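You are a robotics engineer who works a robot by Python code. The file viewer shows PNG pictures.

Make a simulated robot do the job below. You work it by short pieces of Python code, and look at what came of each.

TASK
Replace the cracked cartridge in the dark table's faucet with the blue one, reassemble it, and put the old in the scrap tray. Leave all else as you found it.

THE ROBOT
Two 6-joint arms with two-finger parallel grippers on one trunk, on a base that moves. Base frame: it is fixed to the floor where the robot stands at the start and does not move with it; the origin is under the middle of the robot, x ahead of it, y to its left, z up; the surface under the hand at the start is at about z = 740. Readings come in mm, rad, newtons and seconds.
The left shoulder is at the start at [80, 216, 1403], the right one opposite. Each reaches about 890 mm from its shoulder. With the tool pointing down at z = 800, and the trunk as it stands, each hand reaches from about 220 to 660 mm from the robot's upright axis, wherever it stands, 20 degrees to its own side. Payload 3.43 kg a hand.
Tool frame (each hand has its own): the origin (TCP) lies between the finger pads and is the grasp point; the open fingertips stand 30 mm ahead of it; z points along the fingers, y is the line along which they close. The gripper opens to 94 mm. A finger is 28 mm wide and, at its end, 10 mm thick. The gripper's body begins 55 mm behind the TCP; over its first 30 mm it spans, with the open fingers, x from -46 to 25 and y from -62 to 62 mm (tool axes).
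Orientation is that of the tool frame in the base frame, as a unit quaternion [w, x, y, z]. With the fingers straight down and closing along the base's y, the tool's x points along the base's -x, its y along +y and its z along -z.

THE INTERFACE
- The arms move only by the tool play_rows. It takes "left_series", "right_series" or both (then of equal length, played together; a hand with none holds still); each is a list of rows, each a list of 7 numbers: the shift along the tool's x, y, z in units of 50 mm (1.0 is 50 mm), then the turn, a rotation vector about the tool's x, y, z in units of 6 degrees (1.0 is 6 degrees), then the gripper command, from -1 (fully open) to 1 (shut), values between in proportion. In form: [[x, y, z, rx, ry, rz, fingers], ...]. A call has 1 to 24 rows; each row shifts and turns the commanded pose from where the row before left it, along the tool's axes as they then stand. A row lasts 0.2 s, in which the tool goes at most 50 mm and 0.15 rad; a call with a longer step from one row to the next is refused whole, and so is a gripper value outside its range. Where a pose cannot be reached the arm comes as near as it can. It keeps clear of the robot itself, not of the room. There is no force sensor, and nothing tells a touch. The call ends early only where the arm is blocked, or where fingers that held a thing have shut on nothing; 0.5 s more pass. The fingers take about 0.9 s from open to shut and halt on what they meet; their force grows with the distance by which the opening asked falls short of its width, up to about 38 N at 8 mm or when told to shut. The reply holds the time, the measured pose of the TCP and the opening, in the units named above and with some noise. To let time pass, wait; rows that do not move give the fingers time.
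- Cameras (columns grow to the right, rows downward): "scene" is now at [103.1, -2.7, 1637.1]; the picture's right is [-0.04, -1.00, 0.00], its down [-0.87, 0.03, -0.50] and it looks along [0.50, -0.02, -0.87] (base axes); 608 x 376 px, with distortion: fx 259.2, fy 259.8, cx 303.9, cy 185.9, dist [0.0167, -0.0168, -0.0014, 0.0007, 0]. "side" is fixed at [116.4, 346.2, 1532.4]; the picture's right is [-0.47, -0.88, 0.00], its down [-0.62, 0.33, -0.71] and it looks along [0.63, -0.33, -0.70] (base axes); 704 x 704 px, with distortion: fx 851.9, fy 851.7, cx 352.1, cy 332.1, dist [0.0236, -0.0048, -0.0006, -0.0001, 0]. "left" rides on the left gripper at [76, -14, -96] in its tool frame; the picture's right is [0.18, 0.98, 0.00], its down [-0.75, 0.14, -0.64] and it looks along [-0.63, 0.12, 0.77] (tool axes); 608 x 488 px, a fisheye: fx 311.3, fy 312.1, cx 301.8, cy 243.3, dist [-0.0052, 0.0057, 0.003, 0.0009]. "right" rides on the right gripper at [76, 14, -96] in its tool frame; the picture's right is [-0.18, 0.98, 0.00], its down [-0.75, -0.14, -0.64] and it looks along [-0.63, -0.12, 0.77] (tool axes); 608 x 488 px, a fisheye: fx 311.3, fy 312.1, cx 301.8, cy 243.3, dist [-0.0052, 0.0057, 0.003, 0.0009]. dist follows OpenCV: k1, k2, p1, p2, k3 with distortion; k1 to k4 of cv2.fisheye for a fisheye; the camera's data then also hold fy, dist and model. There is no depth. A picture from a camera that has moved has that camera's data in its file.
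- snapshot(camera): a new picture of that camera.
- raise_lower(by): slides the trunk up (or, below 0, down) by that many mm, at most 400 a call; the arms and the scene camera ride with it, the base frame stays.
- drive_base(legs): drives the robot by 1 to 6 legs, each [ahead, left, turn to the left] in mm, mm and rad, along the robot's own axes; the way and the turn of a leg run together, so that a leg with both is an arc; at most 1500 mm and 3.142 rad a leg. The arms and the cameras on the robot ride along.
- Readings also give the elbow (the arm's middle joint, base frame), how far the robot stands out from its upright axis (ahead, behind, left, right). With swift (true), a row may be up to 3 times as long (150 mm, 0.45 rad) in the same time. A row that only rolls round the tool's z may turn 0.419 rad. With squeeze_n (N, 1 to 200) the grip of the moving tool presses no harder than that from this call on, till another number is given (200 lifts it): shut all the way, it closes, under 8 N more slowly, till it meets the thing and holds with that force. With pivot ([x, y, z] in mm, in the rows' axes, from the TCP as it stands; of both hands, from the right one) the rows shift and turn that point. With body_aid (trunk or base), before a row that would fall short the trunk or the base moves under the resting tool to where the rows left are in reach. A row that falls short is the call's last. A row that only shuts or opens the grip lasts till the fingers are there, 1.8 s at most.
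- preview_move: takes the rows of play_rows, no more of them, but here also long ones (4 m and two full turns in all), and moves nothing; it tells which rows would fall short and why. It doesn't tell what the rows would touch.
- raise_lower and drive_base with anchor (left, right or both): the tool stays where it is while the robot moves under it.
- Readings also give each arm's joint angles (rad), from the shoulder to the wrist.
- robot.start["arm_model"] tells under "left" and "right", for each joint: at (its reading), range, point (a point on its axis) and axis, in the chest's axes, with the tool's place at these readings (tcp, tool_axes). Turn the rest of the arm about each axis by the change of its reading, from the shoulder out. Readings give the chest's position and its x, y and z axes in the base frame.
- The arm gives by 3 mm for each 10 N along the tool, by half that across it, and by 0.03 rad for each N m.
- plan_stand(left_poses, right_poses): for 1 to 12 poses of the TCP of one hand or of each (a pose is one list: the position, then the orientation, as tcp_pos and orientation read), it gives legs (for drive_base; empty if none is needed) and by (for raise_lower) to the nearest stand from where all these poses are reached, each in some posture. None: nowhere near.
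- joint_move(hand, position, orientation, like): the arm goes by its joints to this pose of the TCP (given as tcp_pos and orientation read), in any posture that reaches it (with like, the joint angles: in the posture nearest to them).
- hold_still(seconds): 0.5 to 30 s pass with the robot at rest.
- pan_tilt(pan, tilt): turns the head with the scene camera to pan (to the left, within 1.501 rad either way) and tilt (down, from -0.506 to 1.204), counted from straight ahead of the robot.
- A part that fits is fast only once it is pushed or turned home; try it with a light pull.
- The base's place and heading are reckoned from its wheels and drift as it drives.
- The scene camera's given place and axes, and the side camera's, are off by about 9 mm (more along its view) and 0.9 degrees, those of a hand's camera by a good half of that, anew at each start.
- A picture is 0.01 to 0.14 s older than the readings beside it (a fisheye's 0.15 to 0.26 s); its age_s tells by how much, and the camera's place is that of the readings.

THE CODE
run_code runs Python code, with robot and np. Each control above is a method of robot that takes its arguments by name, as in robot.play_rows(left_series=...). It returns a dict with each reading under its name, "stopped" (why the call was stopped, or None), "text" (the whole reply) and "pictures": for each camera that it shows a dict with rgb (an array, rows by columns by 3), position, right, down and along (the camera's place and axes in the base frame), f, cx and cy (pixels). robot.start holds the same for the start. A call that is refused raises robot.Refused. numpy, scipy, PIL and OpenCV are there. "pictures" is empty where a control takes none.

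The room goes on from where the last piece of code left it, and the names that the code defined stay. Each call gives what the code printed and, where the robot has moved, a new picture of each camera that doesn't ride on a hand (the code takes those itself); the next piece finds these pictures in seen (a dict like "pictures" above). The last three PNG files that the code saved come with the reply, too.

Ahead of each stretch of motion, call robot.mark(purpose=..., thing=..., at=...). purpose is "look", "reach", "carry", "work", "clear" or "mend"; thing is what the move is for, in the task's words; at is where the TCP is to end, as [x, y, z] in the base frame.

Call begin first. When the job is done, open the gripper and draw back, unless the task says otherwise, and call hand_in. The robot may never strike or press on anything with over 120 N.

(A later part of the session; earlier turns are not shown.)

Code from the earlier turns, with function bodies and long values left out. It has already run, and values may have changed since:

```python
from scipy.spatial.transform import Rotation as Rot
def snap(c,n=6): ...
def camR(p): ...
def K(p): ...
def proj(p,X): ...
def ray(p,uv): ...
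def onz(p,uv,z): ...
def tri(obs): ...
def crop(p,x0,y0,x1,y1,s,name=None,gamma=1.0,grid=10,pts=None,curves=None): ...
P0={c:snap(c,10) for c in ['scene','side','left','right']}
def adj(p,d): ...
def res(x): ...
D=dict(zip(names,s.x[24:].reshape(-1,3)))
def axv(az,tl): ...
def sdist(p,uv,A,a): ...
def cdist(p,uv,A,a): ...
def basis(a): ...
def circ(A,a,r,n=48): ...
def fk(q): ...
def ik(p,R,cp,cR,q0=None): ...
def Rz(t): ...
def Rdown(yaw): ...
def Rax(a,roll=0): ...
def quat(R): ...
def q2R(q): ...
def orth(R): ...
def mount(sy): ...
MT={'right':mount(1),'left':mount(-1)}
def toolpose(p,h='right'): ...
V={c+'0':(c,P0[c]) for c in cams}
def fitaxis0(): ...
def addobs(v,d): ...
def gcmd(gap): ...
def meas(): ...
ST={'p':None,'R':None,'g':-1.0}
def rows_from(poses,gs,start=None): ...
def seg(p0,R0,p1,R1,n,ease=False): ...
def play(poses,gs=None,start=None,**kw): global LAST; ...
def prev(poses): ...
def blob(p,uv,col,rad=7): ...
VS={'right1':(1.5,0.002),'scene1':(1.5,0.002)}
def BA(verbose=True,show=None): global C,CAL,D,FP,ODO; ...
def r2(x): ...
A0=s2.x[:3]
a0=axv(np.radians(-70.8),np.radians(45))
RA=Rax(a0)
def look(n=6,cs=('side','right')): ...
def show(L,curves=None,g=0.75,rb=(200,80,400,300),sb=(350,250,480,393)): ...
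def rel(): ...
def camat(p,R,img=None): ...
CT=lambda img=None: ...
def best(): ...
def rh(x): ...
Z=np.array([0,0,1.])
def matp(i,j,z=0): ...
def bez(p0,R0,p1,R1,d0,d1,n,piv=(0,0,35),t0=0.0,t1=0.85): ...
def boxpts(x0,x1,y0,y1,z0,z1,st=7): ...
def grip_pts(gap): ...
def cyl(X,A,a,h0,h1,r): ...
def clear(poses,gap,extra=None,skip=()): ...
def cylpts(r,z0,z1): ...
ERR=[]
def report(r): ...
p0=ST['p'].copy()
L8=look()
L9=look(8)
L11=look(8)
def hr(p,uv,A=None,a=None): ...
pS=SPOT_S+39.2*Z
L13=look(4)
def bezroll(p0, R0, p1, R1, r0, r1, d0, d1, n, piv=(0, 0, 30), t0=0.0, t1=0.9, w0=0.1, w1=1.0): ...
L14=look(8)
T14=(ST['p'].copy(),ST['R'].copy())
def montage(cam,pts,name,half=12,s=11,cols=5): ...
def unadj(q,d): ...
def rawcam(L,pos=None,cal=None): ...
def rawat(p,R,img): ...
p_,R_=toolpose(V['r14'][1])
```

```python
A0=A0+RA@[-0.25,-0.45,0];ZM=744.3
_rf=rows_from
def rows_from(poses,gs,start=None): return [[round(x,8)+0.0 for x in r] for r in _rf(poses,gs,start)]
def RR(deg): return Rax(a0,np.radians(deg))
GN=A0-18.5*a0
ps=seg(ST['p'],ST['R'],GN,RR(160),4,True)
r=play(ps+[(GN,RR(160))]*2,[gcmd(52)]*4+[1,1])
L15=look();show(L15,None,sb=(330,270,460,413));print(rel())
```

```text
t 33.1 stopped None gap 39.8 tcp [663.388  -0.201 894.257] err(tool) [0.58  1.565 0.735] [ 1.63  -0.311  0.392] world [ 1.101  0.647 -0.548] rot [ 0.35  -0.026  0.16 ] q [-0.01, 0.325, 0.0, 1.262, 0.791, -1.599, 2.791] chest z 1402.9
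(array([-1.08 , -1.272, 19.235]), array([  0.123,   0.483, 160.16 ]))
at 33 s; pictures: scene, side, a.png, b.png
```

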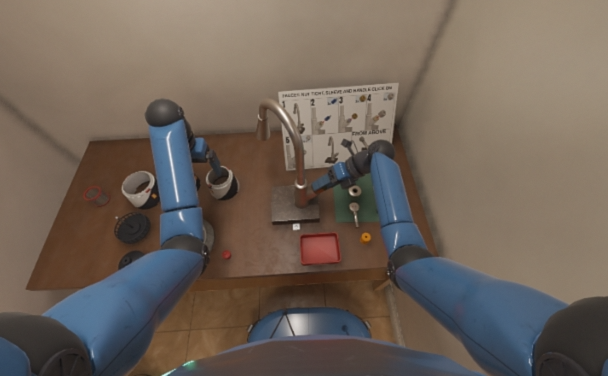

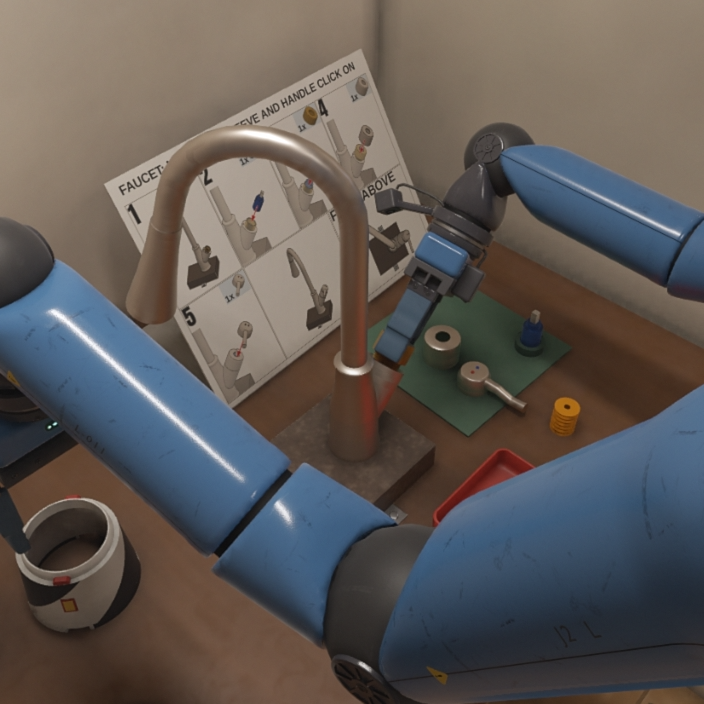

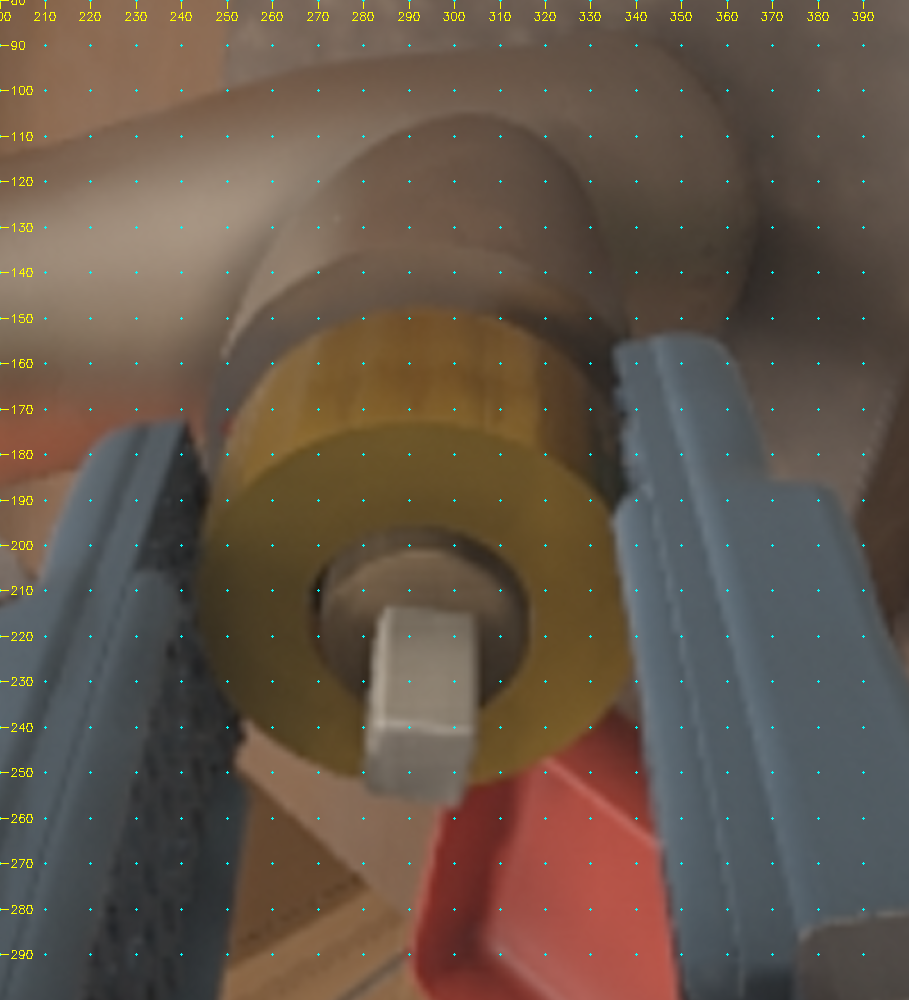

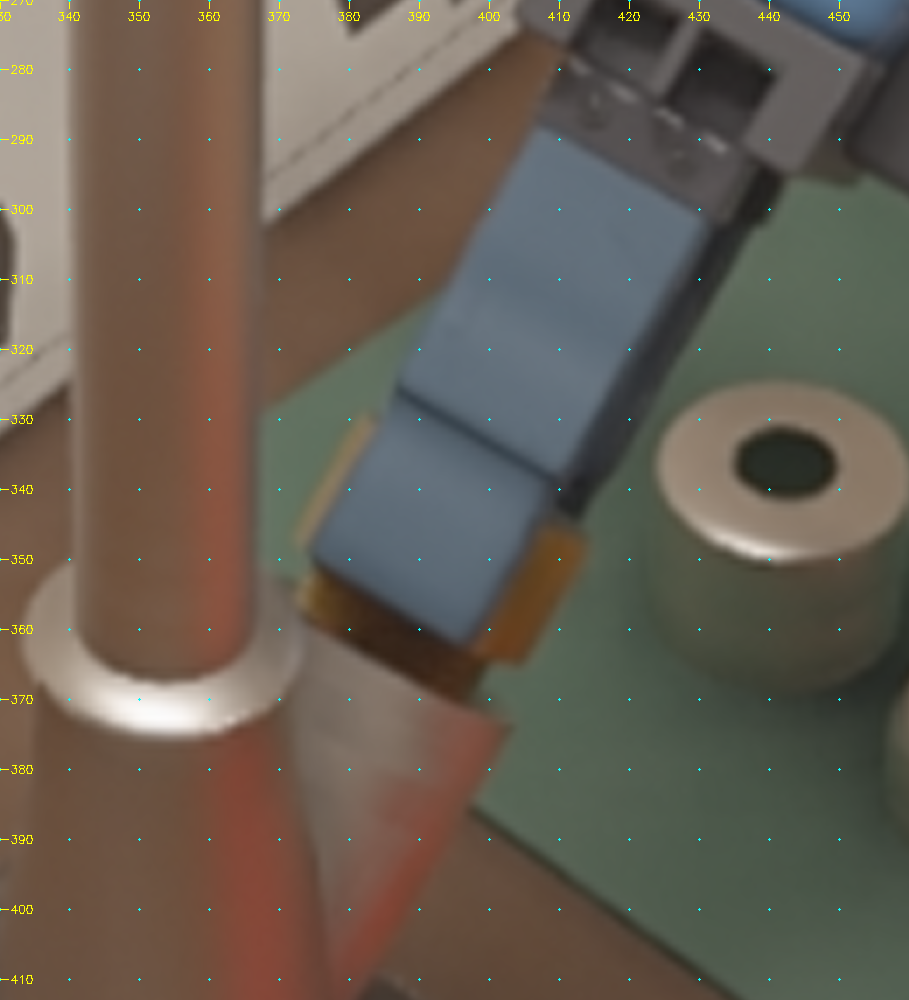

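```python
robot.mark(purpose='work',thing='nut',at=(GN+3*a0).tolist())
def screw(r0,r1,h0,h1,n): return [(A0+(h0+(h1-h0)*i/n)*a0,RR(r0+(r1-r0)*i/n)) for i in range(1,n+1)]
r=play(screw(160,0,-18.5,-17,19))
L16=look();show(L16,None,sb=(330,270,460,413));print(rel())
```

```text
t 37.3 stopped None gap 39.8 tcp [662.631  -1.028 895.653] err(tool) [-0.094 -0.661  0.872] [-0.719  0.062  1.529] world [ 0.174  0.735 -1.061] rot [ 0.132  0.174 -0.034] q [-0.012, 0.323, 0.0, 1.269, 0.785, -1.602, 0.0] chest z 1402.8
(array([-0.094, -0.661, 17.872]), array([ 0.132,  0.174, -0.034]))
at 37 s; pictures: scene, side, a.png, b.png
```

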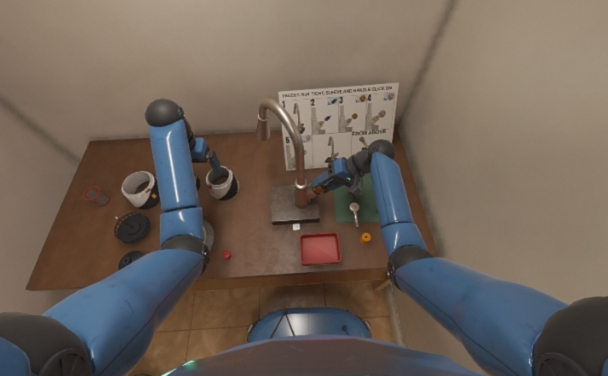

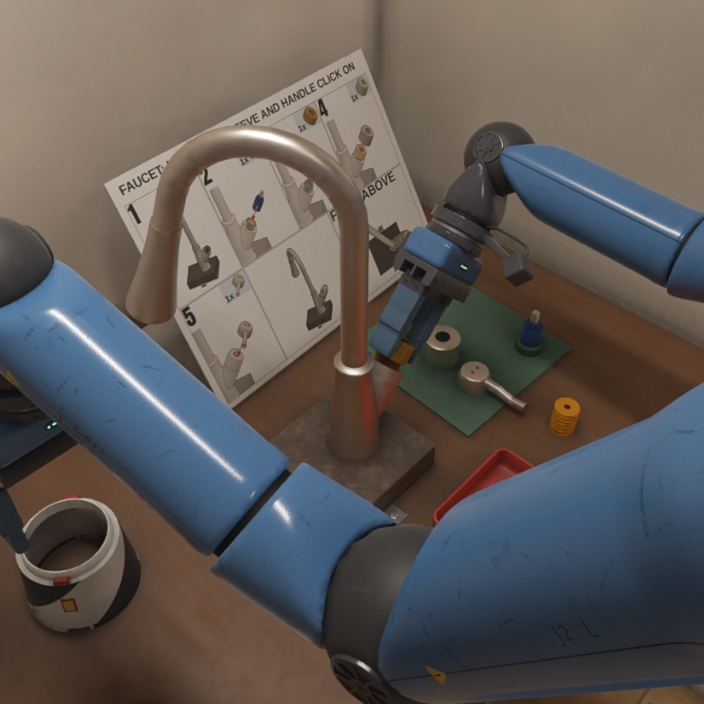

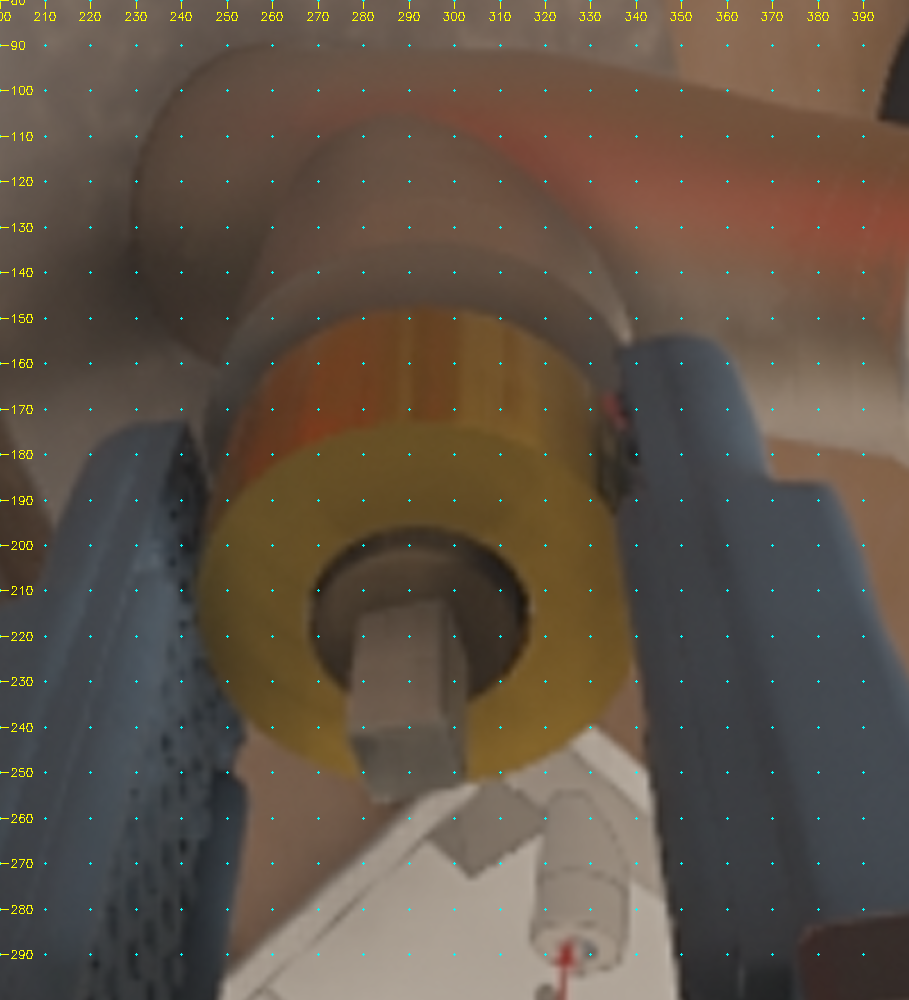

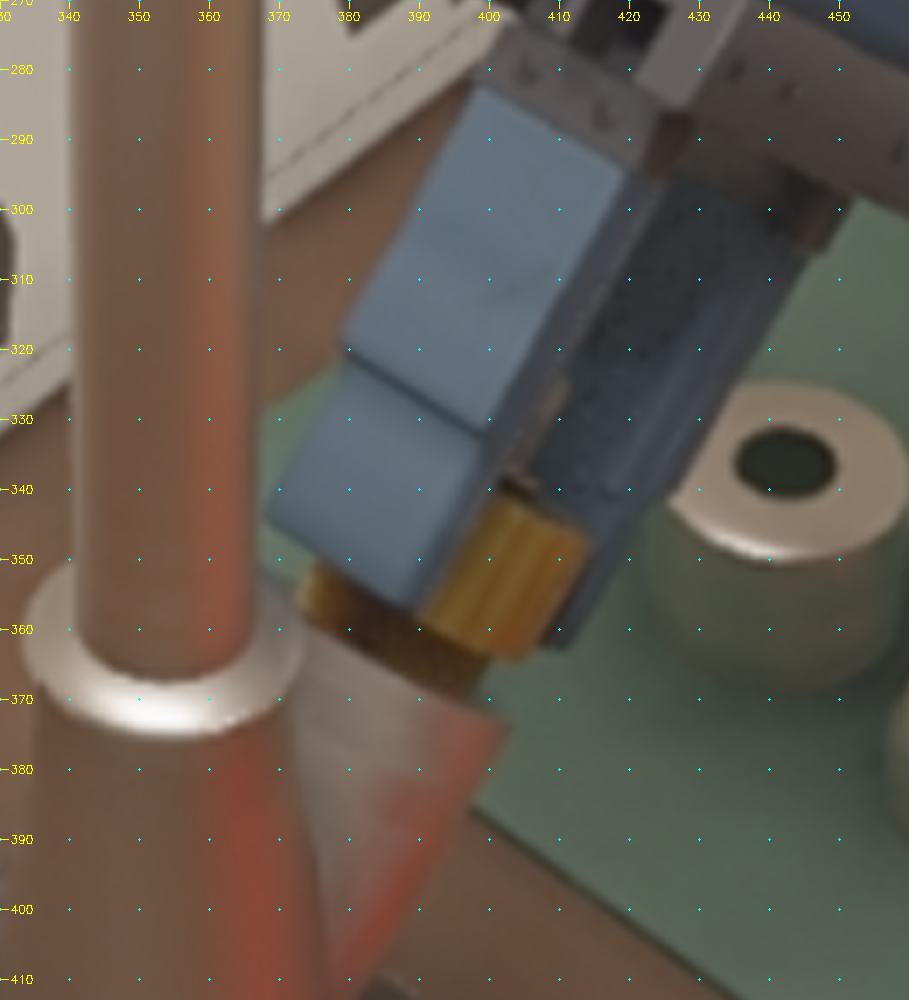

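```python
def nutH(L):
    # height of the nut's lower edge from the side camera, on its visible right side
    im=L['side']['rgb'];f=im[...,0]-im[...,2]
    from scipy.ndimage import map_coordinates
    v=ray(L['side'],(400,355));n=np.cross(v,a0);n/=np.linalg.norm(n)
    hs=np.arange(-58,-35,0.1);pr=np.mean([map_coordinates(f,proj(L['side'],A0+np.outer(hs,a0)+k*n)[:,::-1].T,order=1) for k in (17.5,18,18.5)],0)
    g=np.gradient(pr);i=np.argmax(g);w=np.clip(g[max(0,i-15):i+16],0,None);return (hs[max(0,i-15):i+16]*w).sum()/w.sum()
def reside(L): 
    q=dict(C['side2']);q['rgb']=L['side']['rgb'];return {'side':q}
r=play(screw(0,-8,-17,-15,1)+screw(-8,-164,-15,-15,9))
L17=look();show(L17,None,sb=(330,270,460,413));print(rel())
print([round(nutH(reside(L)),2) for L in (L11,L14,L15,L16,L17)])
```

```text
t 39.8 stopped None gap 39.8 tcp [663.288  -1.668 895.287] err(tool) [0.897 1.304 2.55 ] [ 0.51  -0.232  2.842] world [ 0.037  1.5   -2.408] rot [ 0.054 -0.174 -0.058] q [-0.01, 0.323, 0.0, 1.272, 0.787, -1.604, -2.864] chest z 1402.8
(array([-0.503, -1.5  , 17.55 ]), array([  -0.238,   -0.112, -164.058]))
[np.float64(-51.72), np.float64(-51.33), np.float64(-51.33), np.float64(-51.06), np.float64(-50.11)]
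at 40 s; pictures: scene, side, a.png, b.png
```

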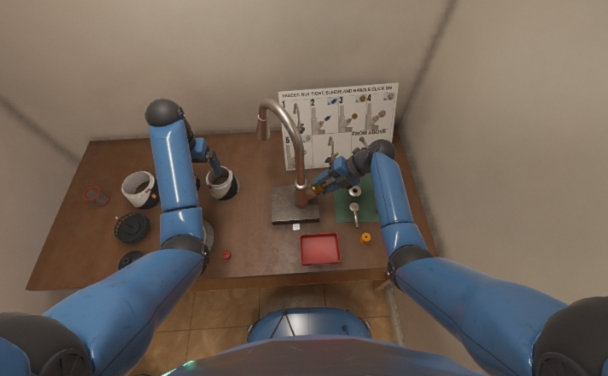

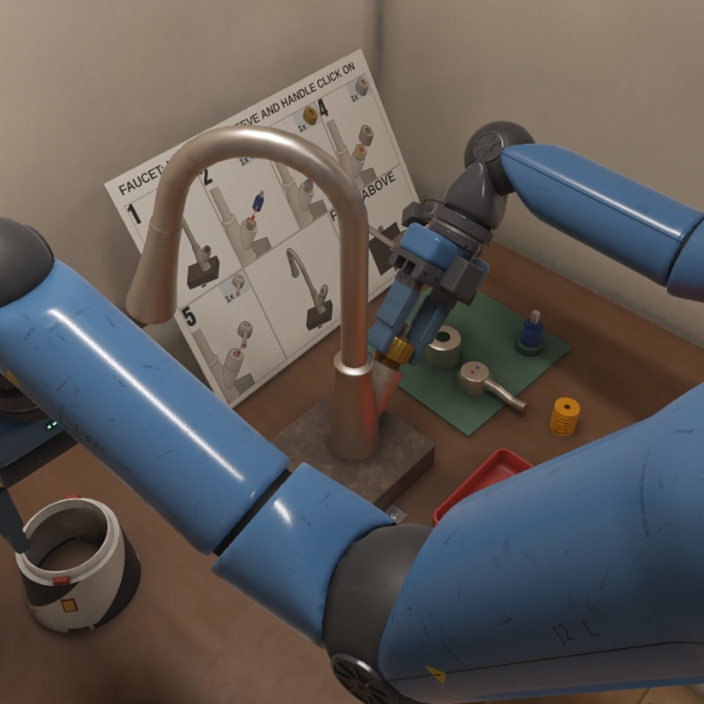

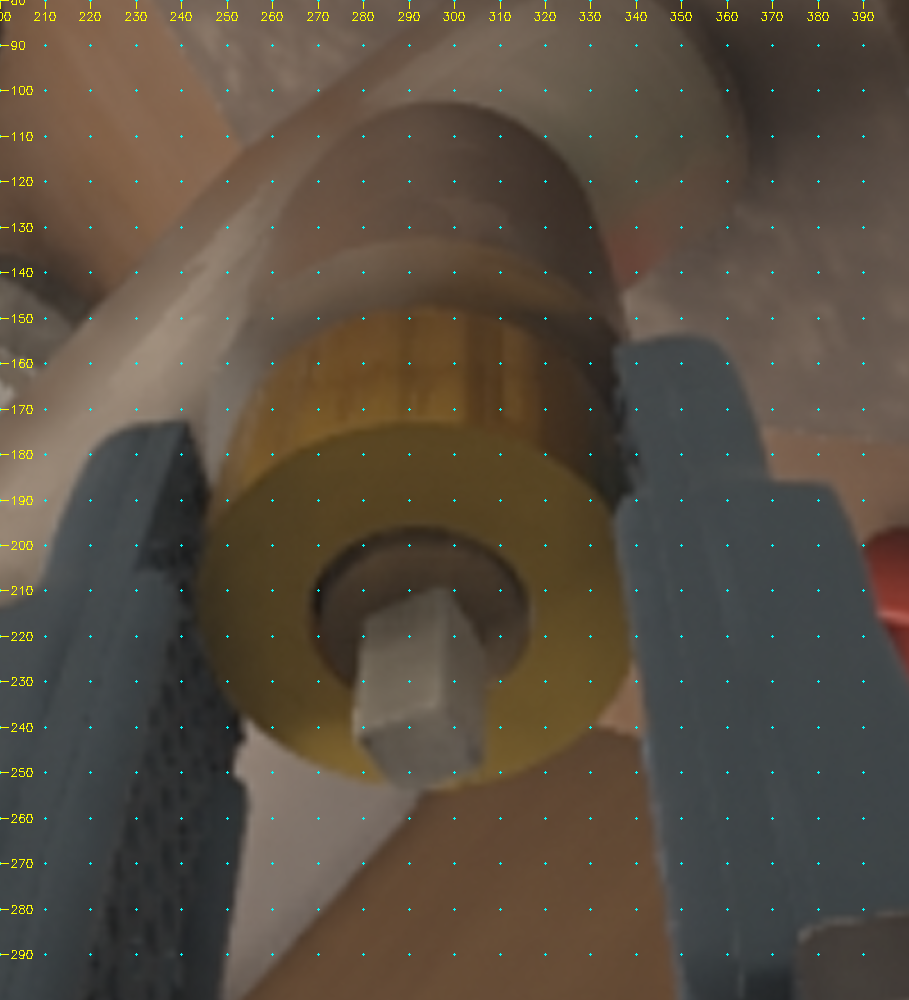

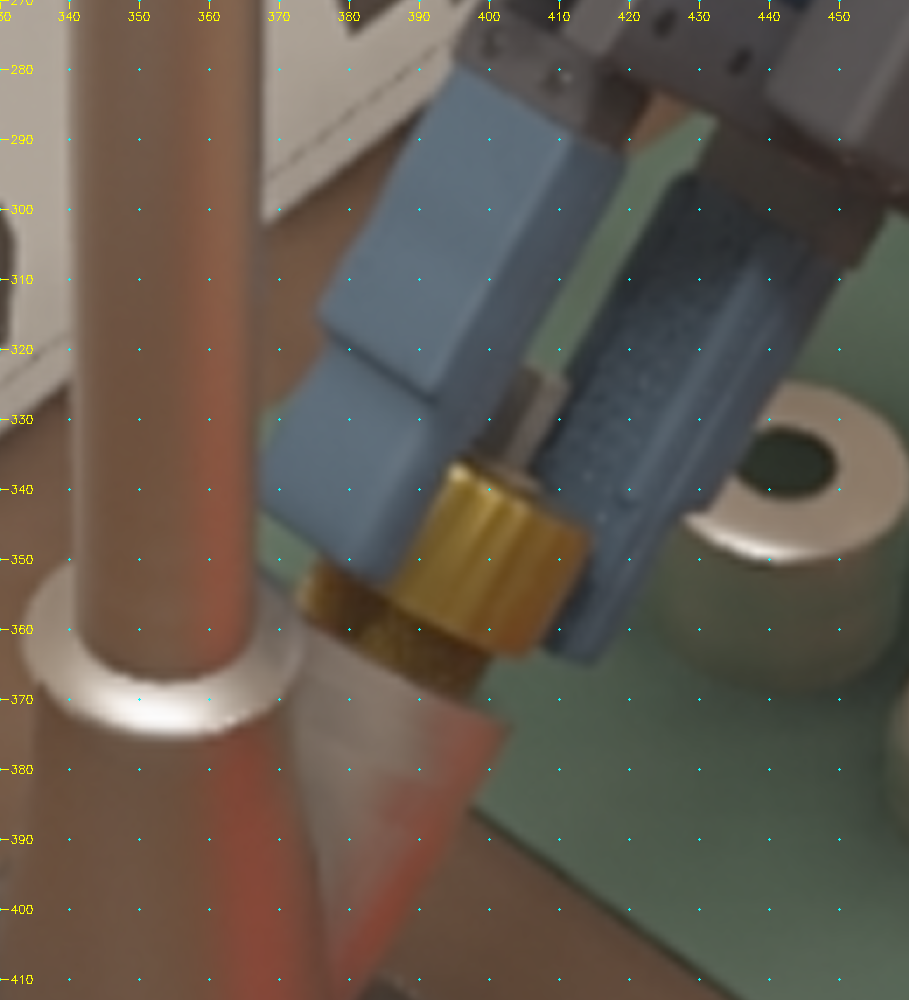

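```python
ps=[(A0-17.3*a0,RR(-164))]*2+screw(-164,164,-17.3,-17.3,14)+[(A0-17.3*a0,RR(164))]*2
r=play(ps,[gcmd(52)]*17+[1])
La=look(4)
r=play(screw(164,156,-17.3,-14,1)+screw(156,0,-14,-14,9))
L18=look();show(L18,None,sb=(330,270,460,413));print(rel())
print([round(nutH(reside(L)),2) for L in (La,L18)])
```

```text
t 44.3 stopped None gap 39.7 tcp [663.11   -1.631 896.143] err(tool) [ 0.106  0.893 -0.29 ] [-0.302  0.5    0.038] world [ 0.284 -0.517 -0.403] rot [0.363 0.2   0.28 ] q [-0.009, 0.319, 0.0, 1.272, 0.792, -1.602, 2.866] chest z 1402.8
t 46.7 stopped None gap 39.7 tcp [663.091  -1.574 897.179] err(tool) [-0.349 -0.054  2.321] [-0.632 -0.128  2.217] world [-0.043  1.615 -1.669] rot [-0.06   0.005  0.315] q [-0.009, 0.323, 0.0, 1.274, 0.787, -1.606, 0.005] chest z 1402.8
(array([-0.349, -0.054, 16.321]), array([-0.06 ,  0.005,  0.315]))
[np.float64(-50.1), np.float64(-49.83)]
at 47 s; pictures: scene, side, a.png, b.png
```

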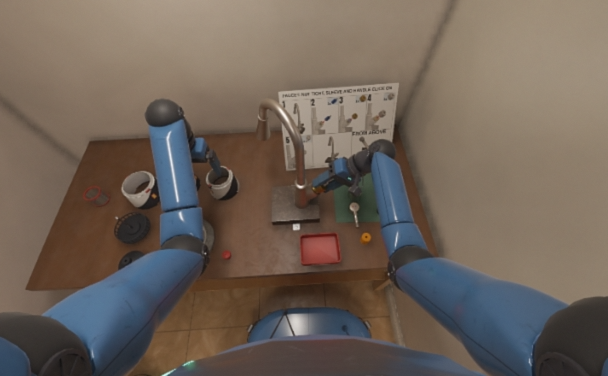

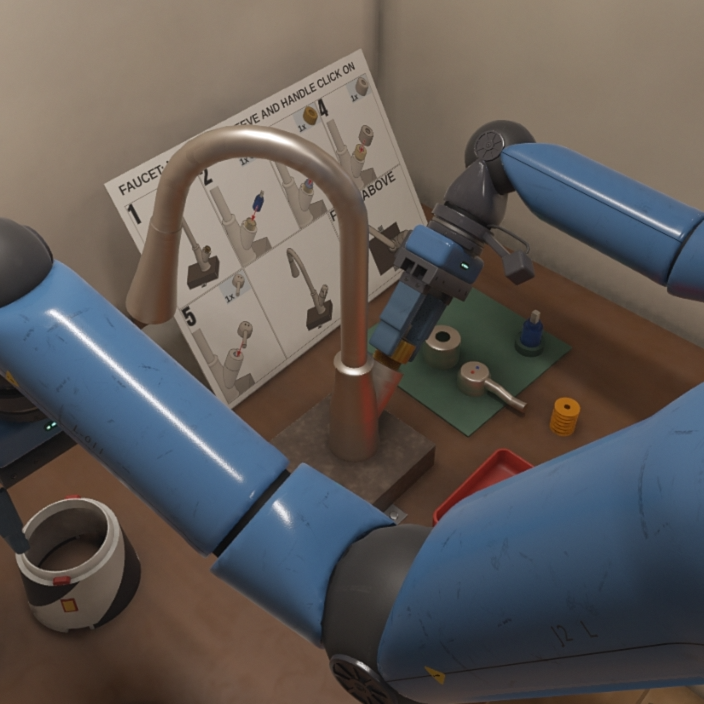

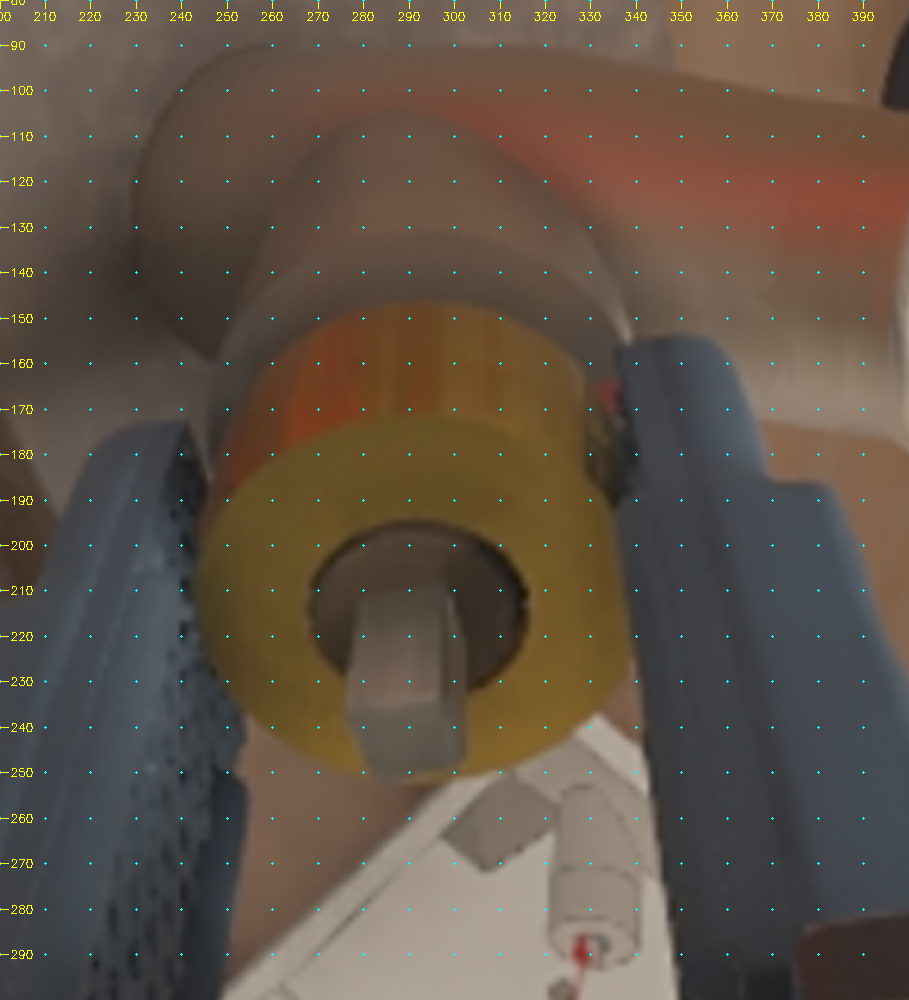

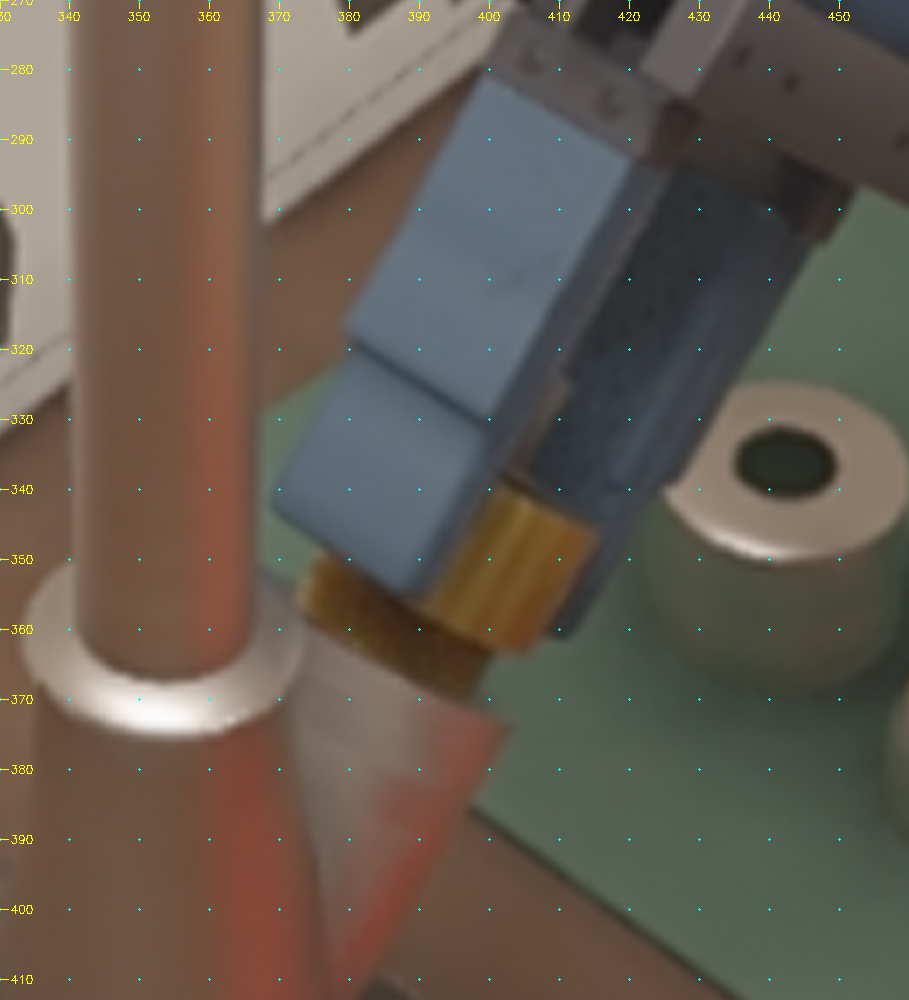

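```python
r=play(screw(0,-8,-14,-13,1)+screw(-8,-164,-13,-13,9))
L19=look();show(L19,None,sb=(330,270,460,413));print(rel())
print([round(nutH(reside(L)),2) for L in (L17,L19)])
```

```text
t 49.1 stopped None gap 39.7 tcp [663.49   -3.034 897.259] err(tool) [0.53  0.957 2.197] [ 0.498 -0.3    2.223] world [-0.026  1.303 -1.886] rot [ 0.068 -0.224  0.514] q [-0.007, 0.321, 0.0, 1.278, 0.789, -1.611, -2.852] chest z 1402.8
(array([-0.246, -1.066, 15.197]), array([  -0.307,   -0.141, -163.485]))
[np.float64(-50.11), np.float64(-48.8)]
at 49 s; pictures: scene, side, a.png, b.png
```

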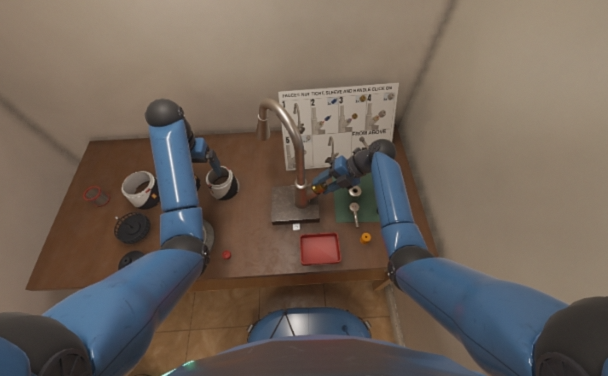

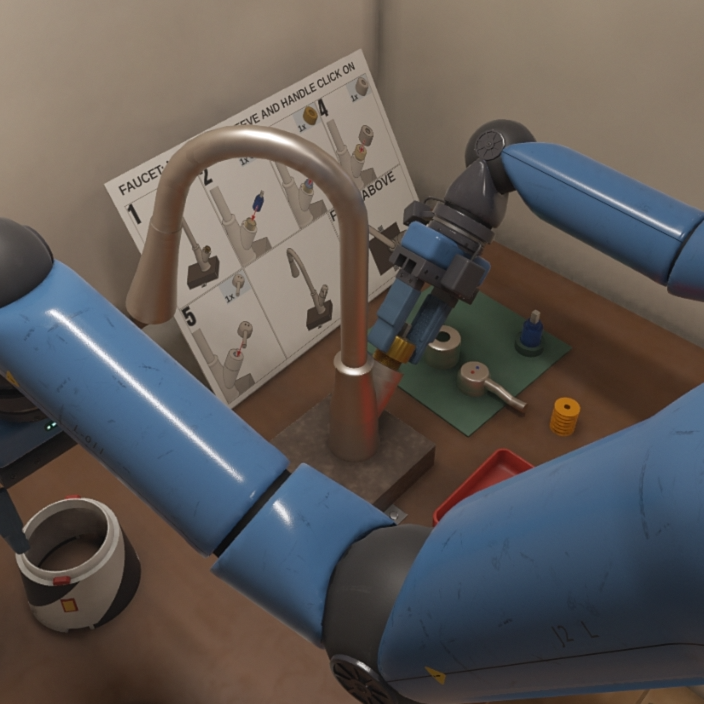

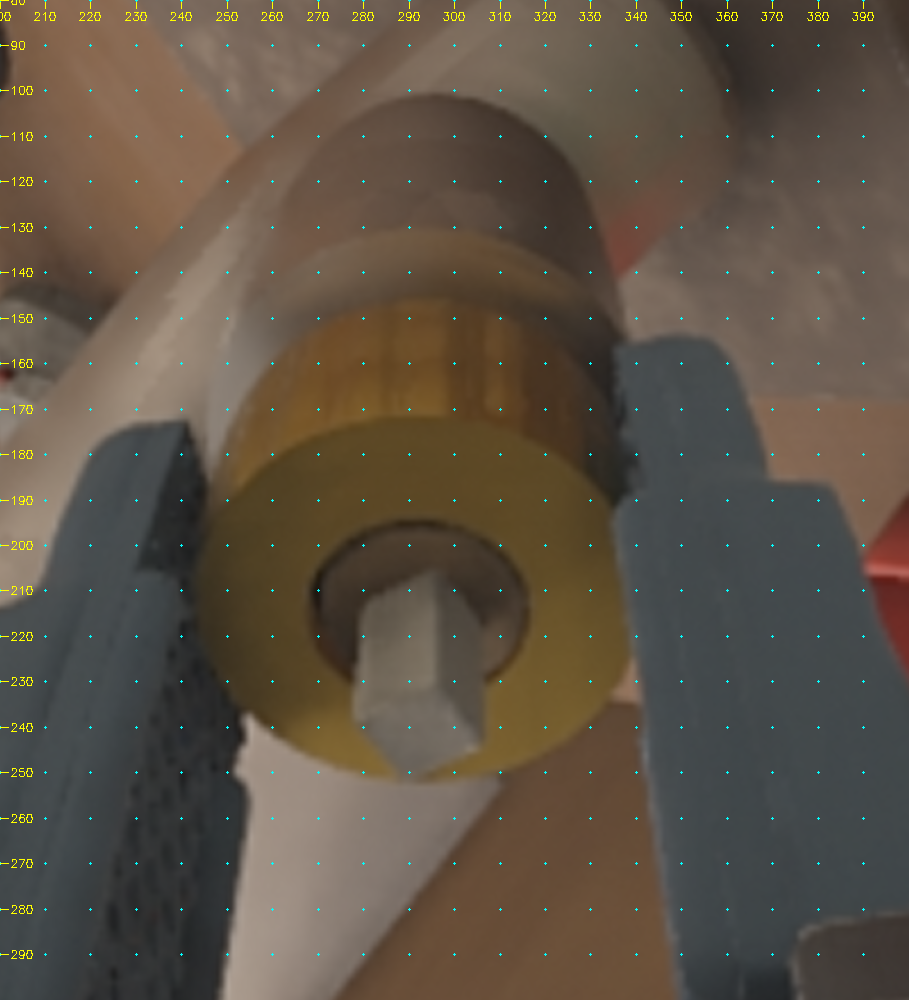

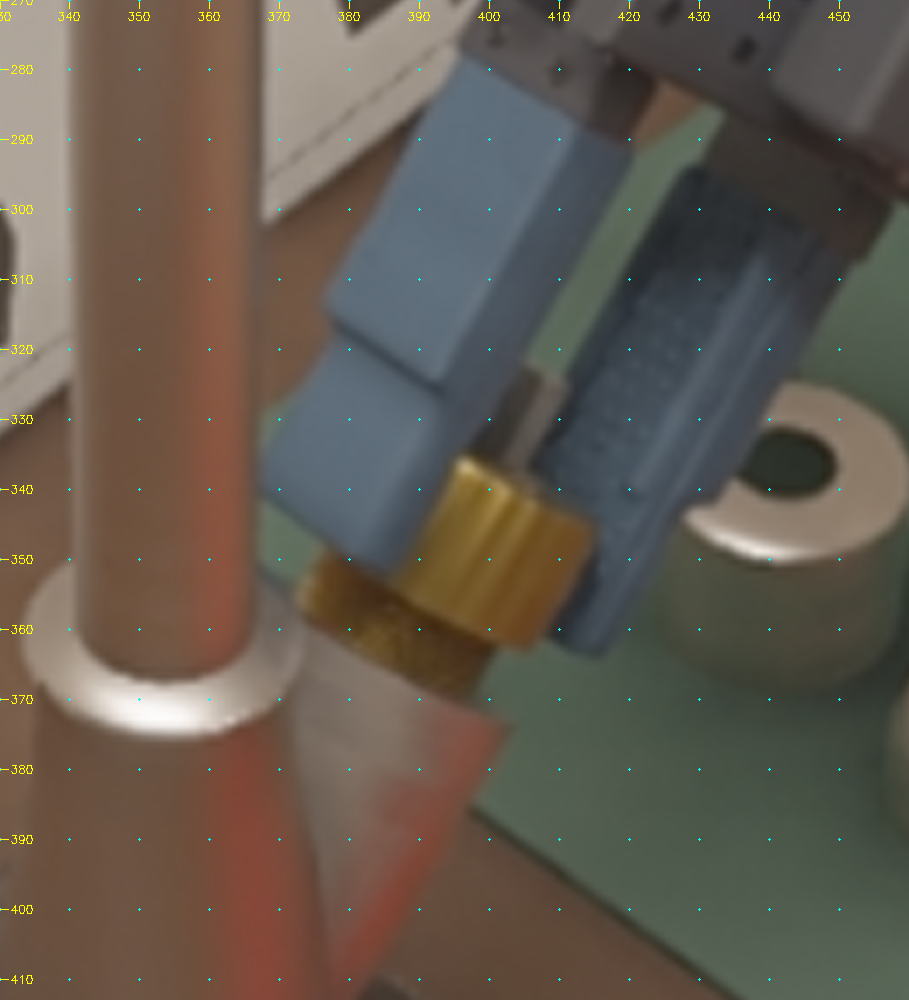

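```python
ps=[(A0-16*a0,RR(-164))]*2+screw(-164,164,-16,-16,14)+[(A0-16*a0,RR(164))]*2
r=play(ps,[gcmd(52)]*17+[1])
La=look(4)
r=play(screw(164,156,-16,-12.3,1)+screw(156,0,-12.3,-12.3,9))
L20=look();show(L20,None,sb=(330,270,460,413));print(rel())
print([round(nutH(reside(L)),2) for L in (La,L18,L20)])
```

```text
t 54.2 stopped None gap 39.4 tcp [663.905  -2.888 898.347] err(tool) [ 0.577  0.473 -1.572] [ 0.862  0.268 -1.372] world [ 1.129 -0.827  0.929] rot [ 0.012 -0.086  0.165] q [-0.009, 0.323, 0.0, 1.276, 0.785, -1.609, 2.868] chest z 1403.7
t 56.6 stopped None gap 39.4 tcp [663.16   -3.415 899.219] err(tool) [0.192 0.143 1.334] [-1.629  0.375  1.874] world [ 0.246  1.48  -0.951] rot [-0.096  0.013  0.304] q [-0.005, 0.323, 0.0, 1.278, 0.787, -1.613, 0.007] chest z 1402.7
(array([ 0.192,  0.143, 13.634]), array([-0.096,  0.013,  0.304]))
[np.float64(-48.77), np.float64(-49.83), np.float64(-48.55)]
at 57 s; pictures: scene, side, a.png, b.png
```

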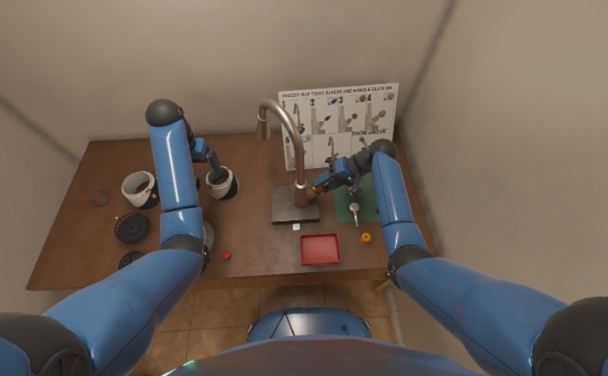

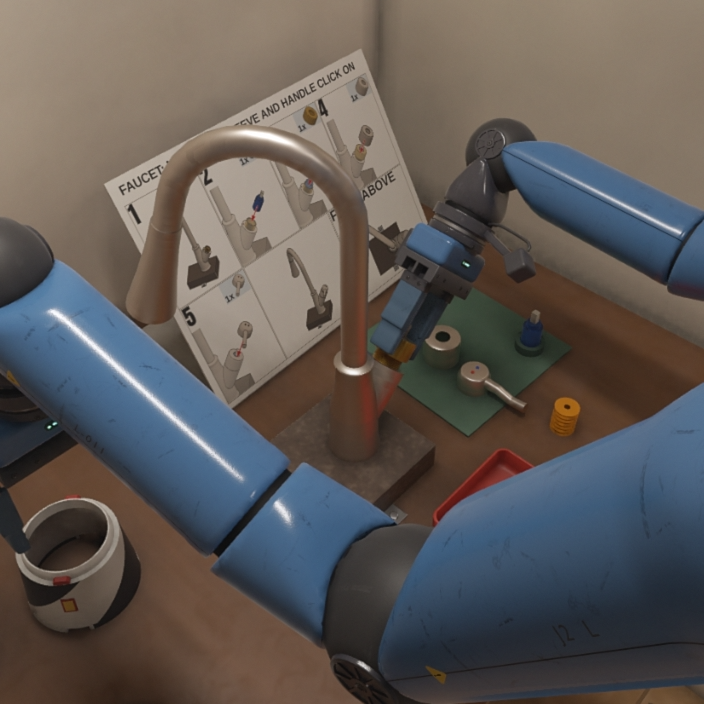

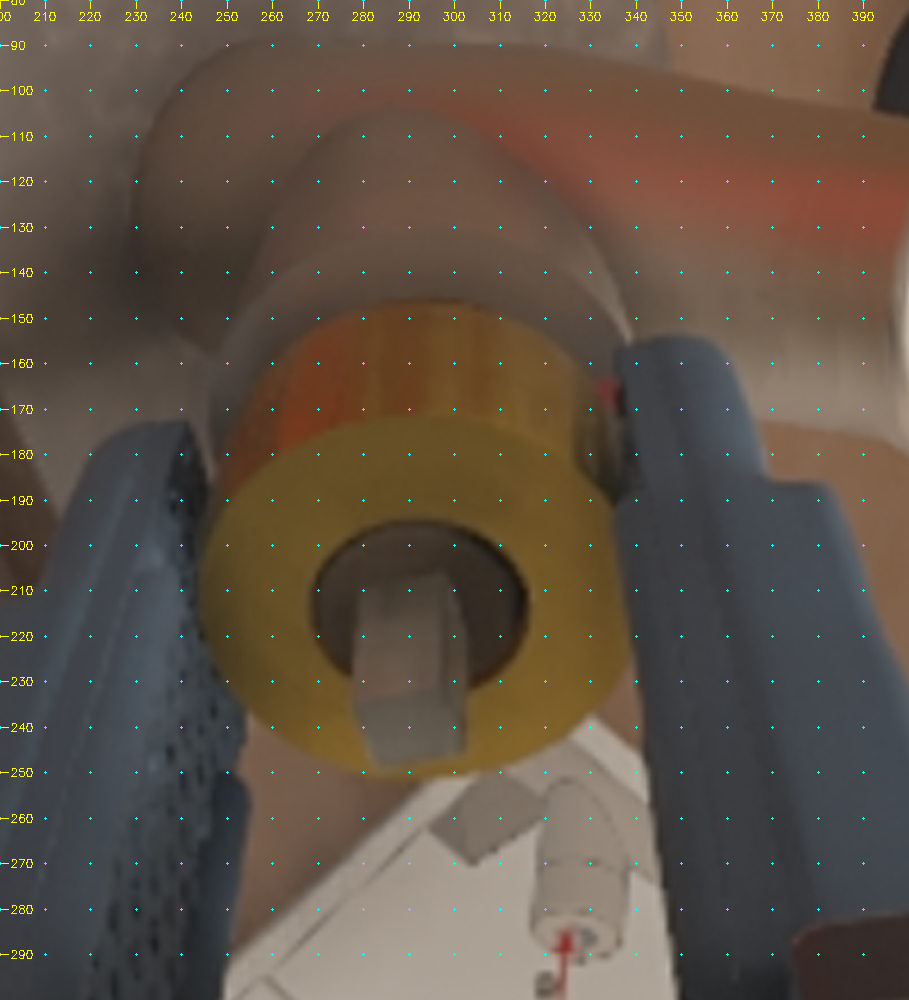

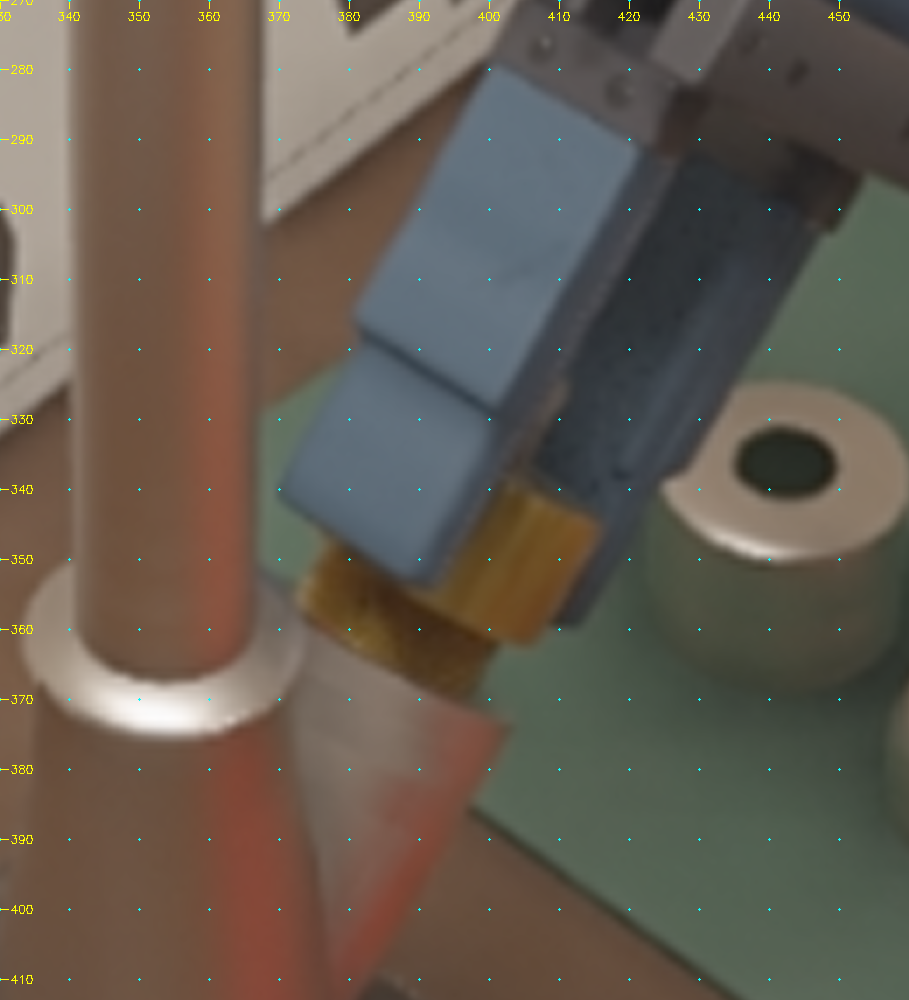

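```python
r=play(screw(0,-8,-12.3,-10.5,1)+screw(-8,-164,-10.5,-10.5,9))
L21=look();show(L21,None,sb=(330,270,460,413));print(rel())
print([round(nutH(reside(L)),2) for L in (L17,L19,L21)])
```

```text
t 59.1 stopped None gap 38.6 tcp [665.661  -4.124 899.289] err(tool) [2.1   0.295 2.029] [ 0.923 -0.486  3.088] world [ 0.878  1.978 -2.039] rot [-0.008 -0.182  0.26 ] q [-0.003, 0.321, 0.0, 1.283, 0.787, -1.618, -2.855] chest z 1401.8
(array([-1.937, -0.862, 12.529]), array([  -0.262,   -0.025, -163.739]))
[np.float64(-50.11), np.float64(-48.8), np.float64(-47.46)]
at 59 s; pictures: scene, side, a.png, b.png
```

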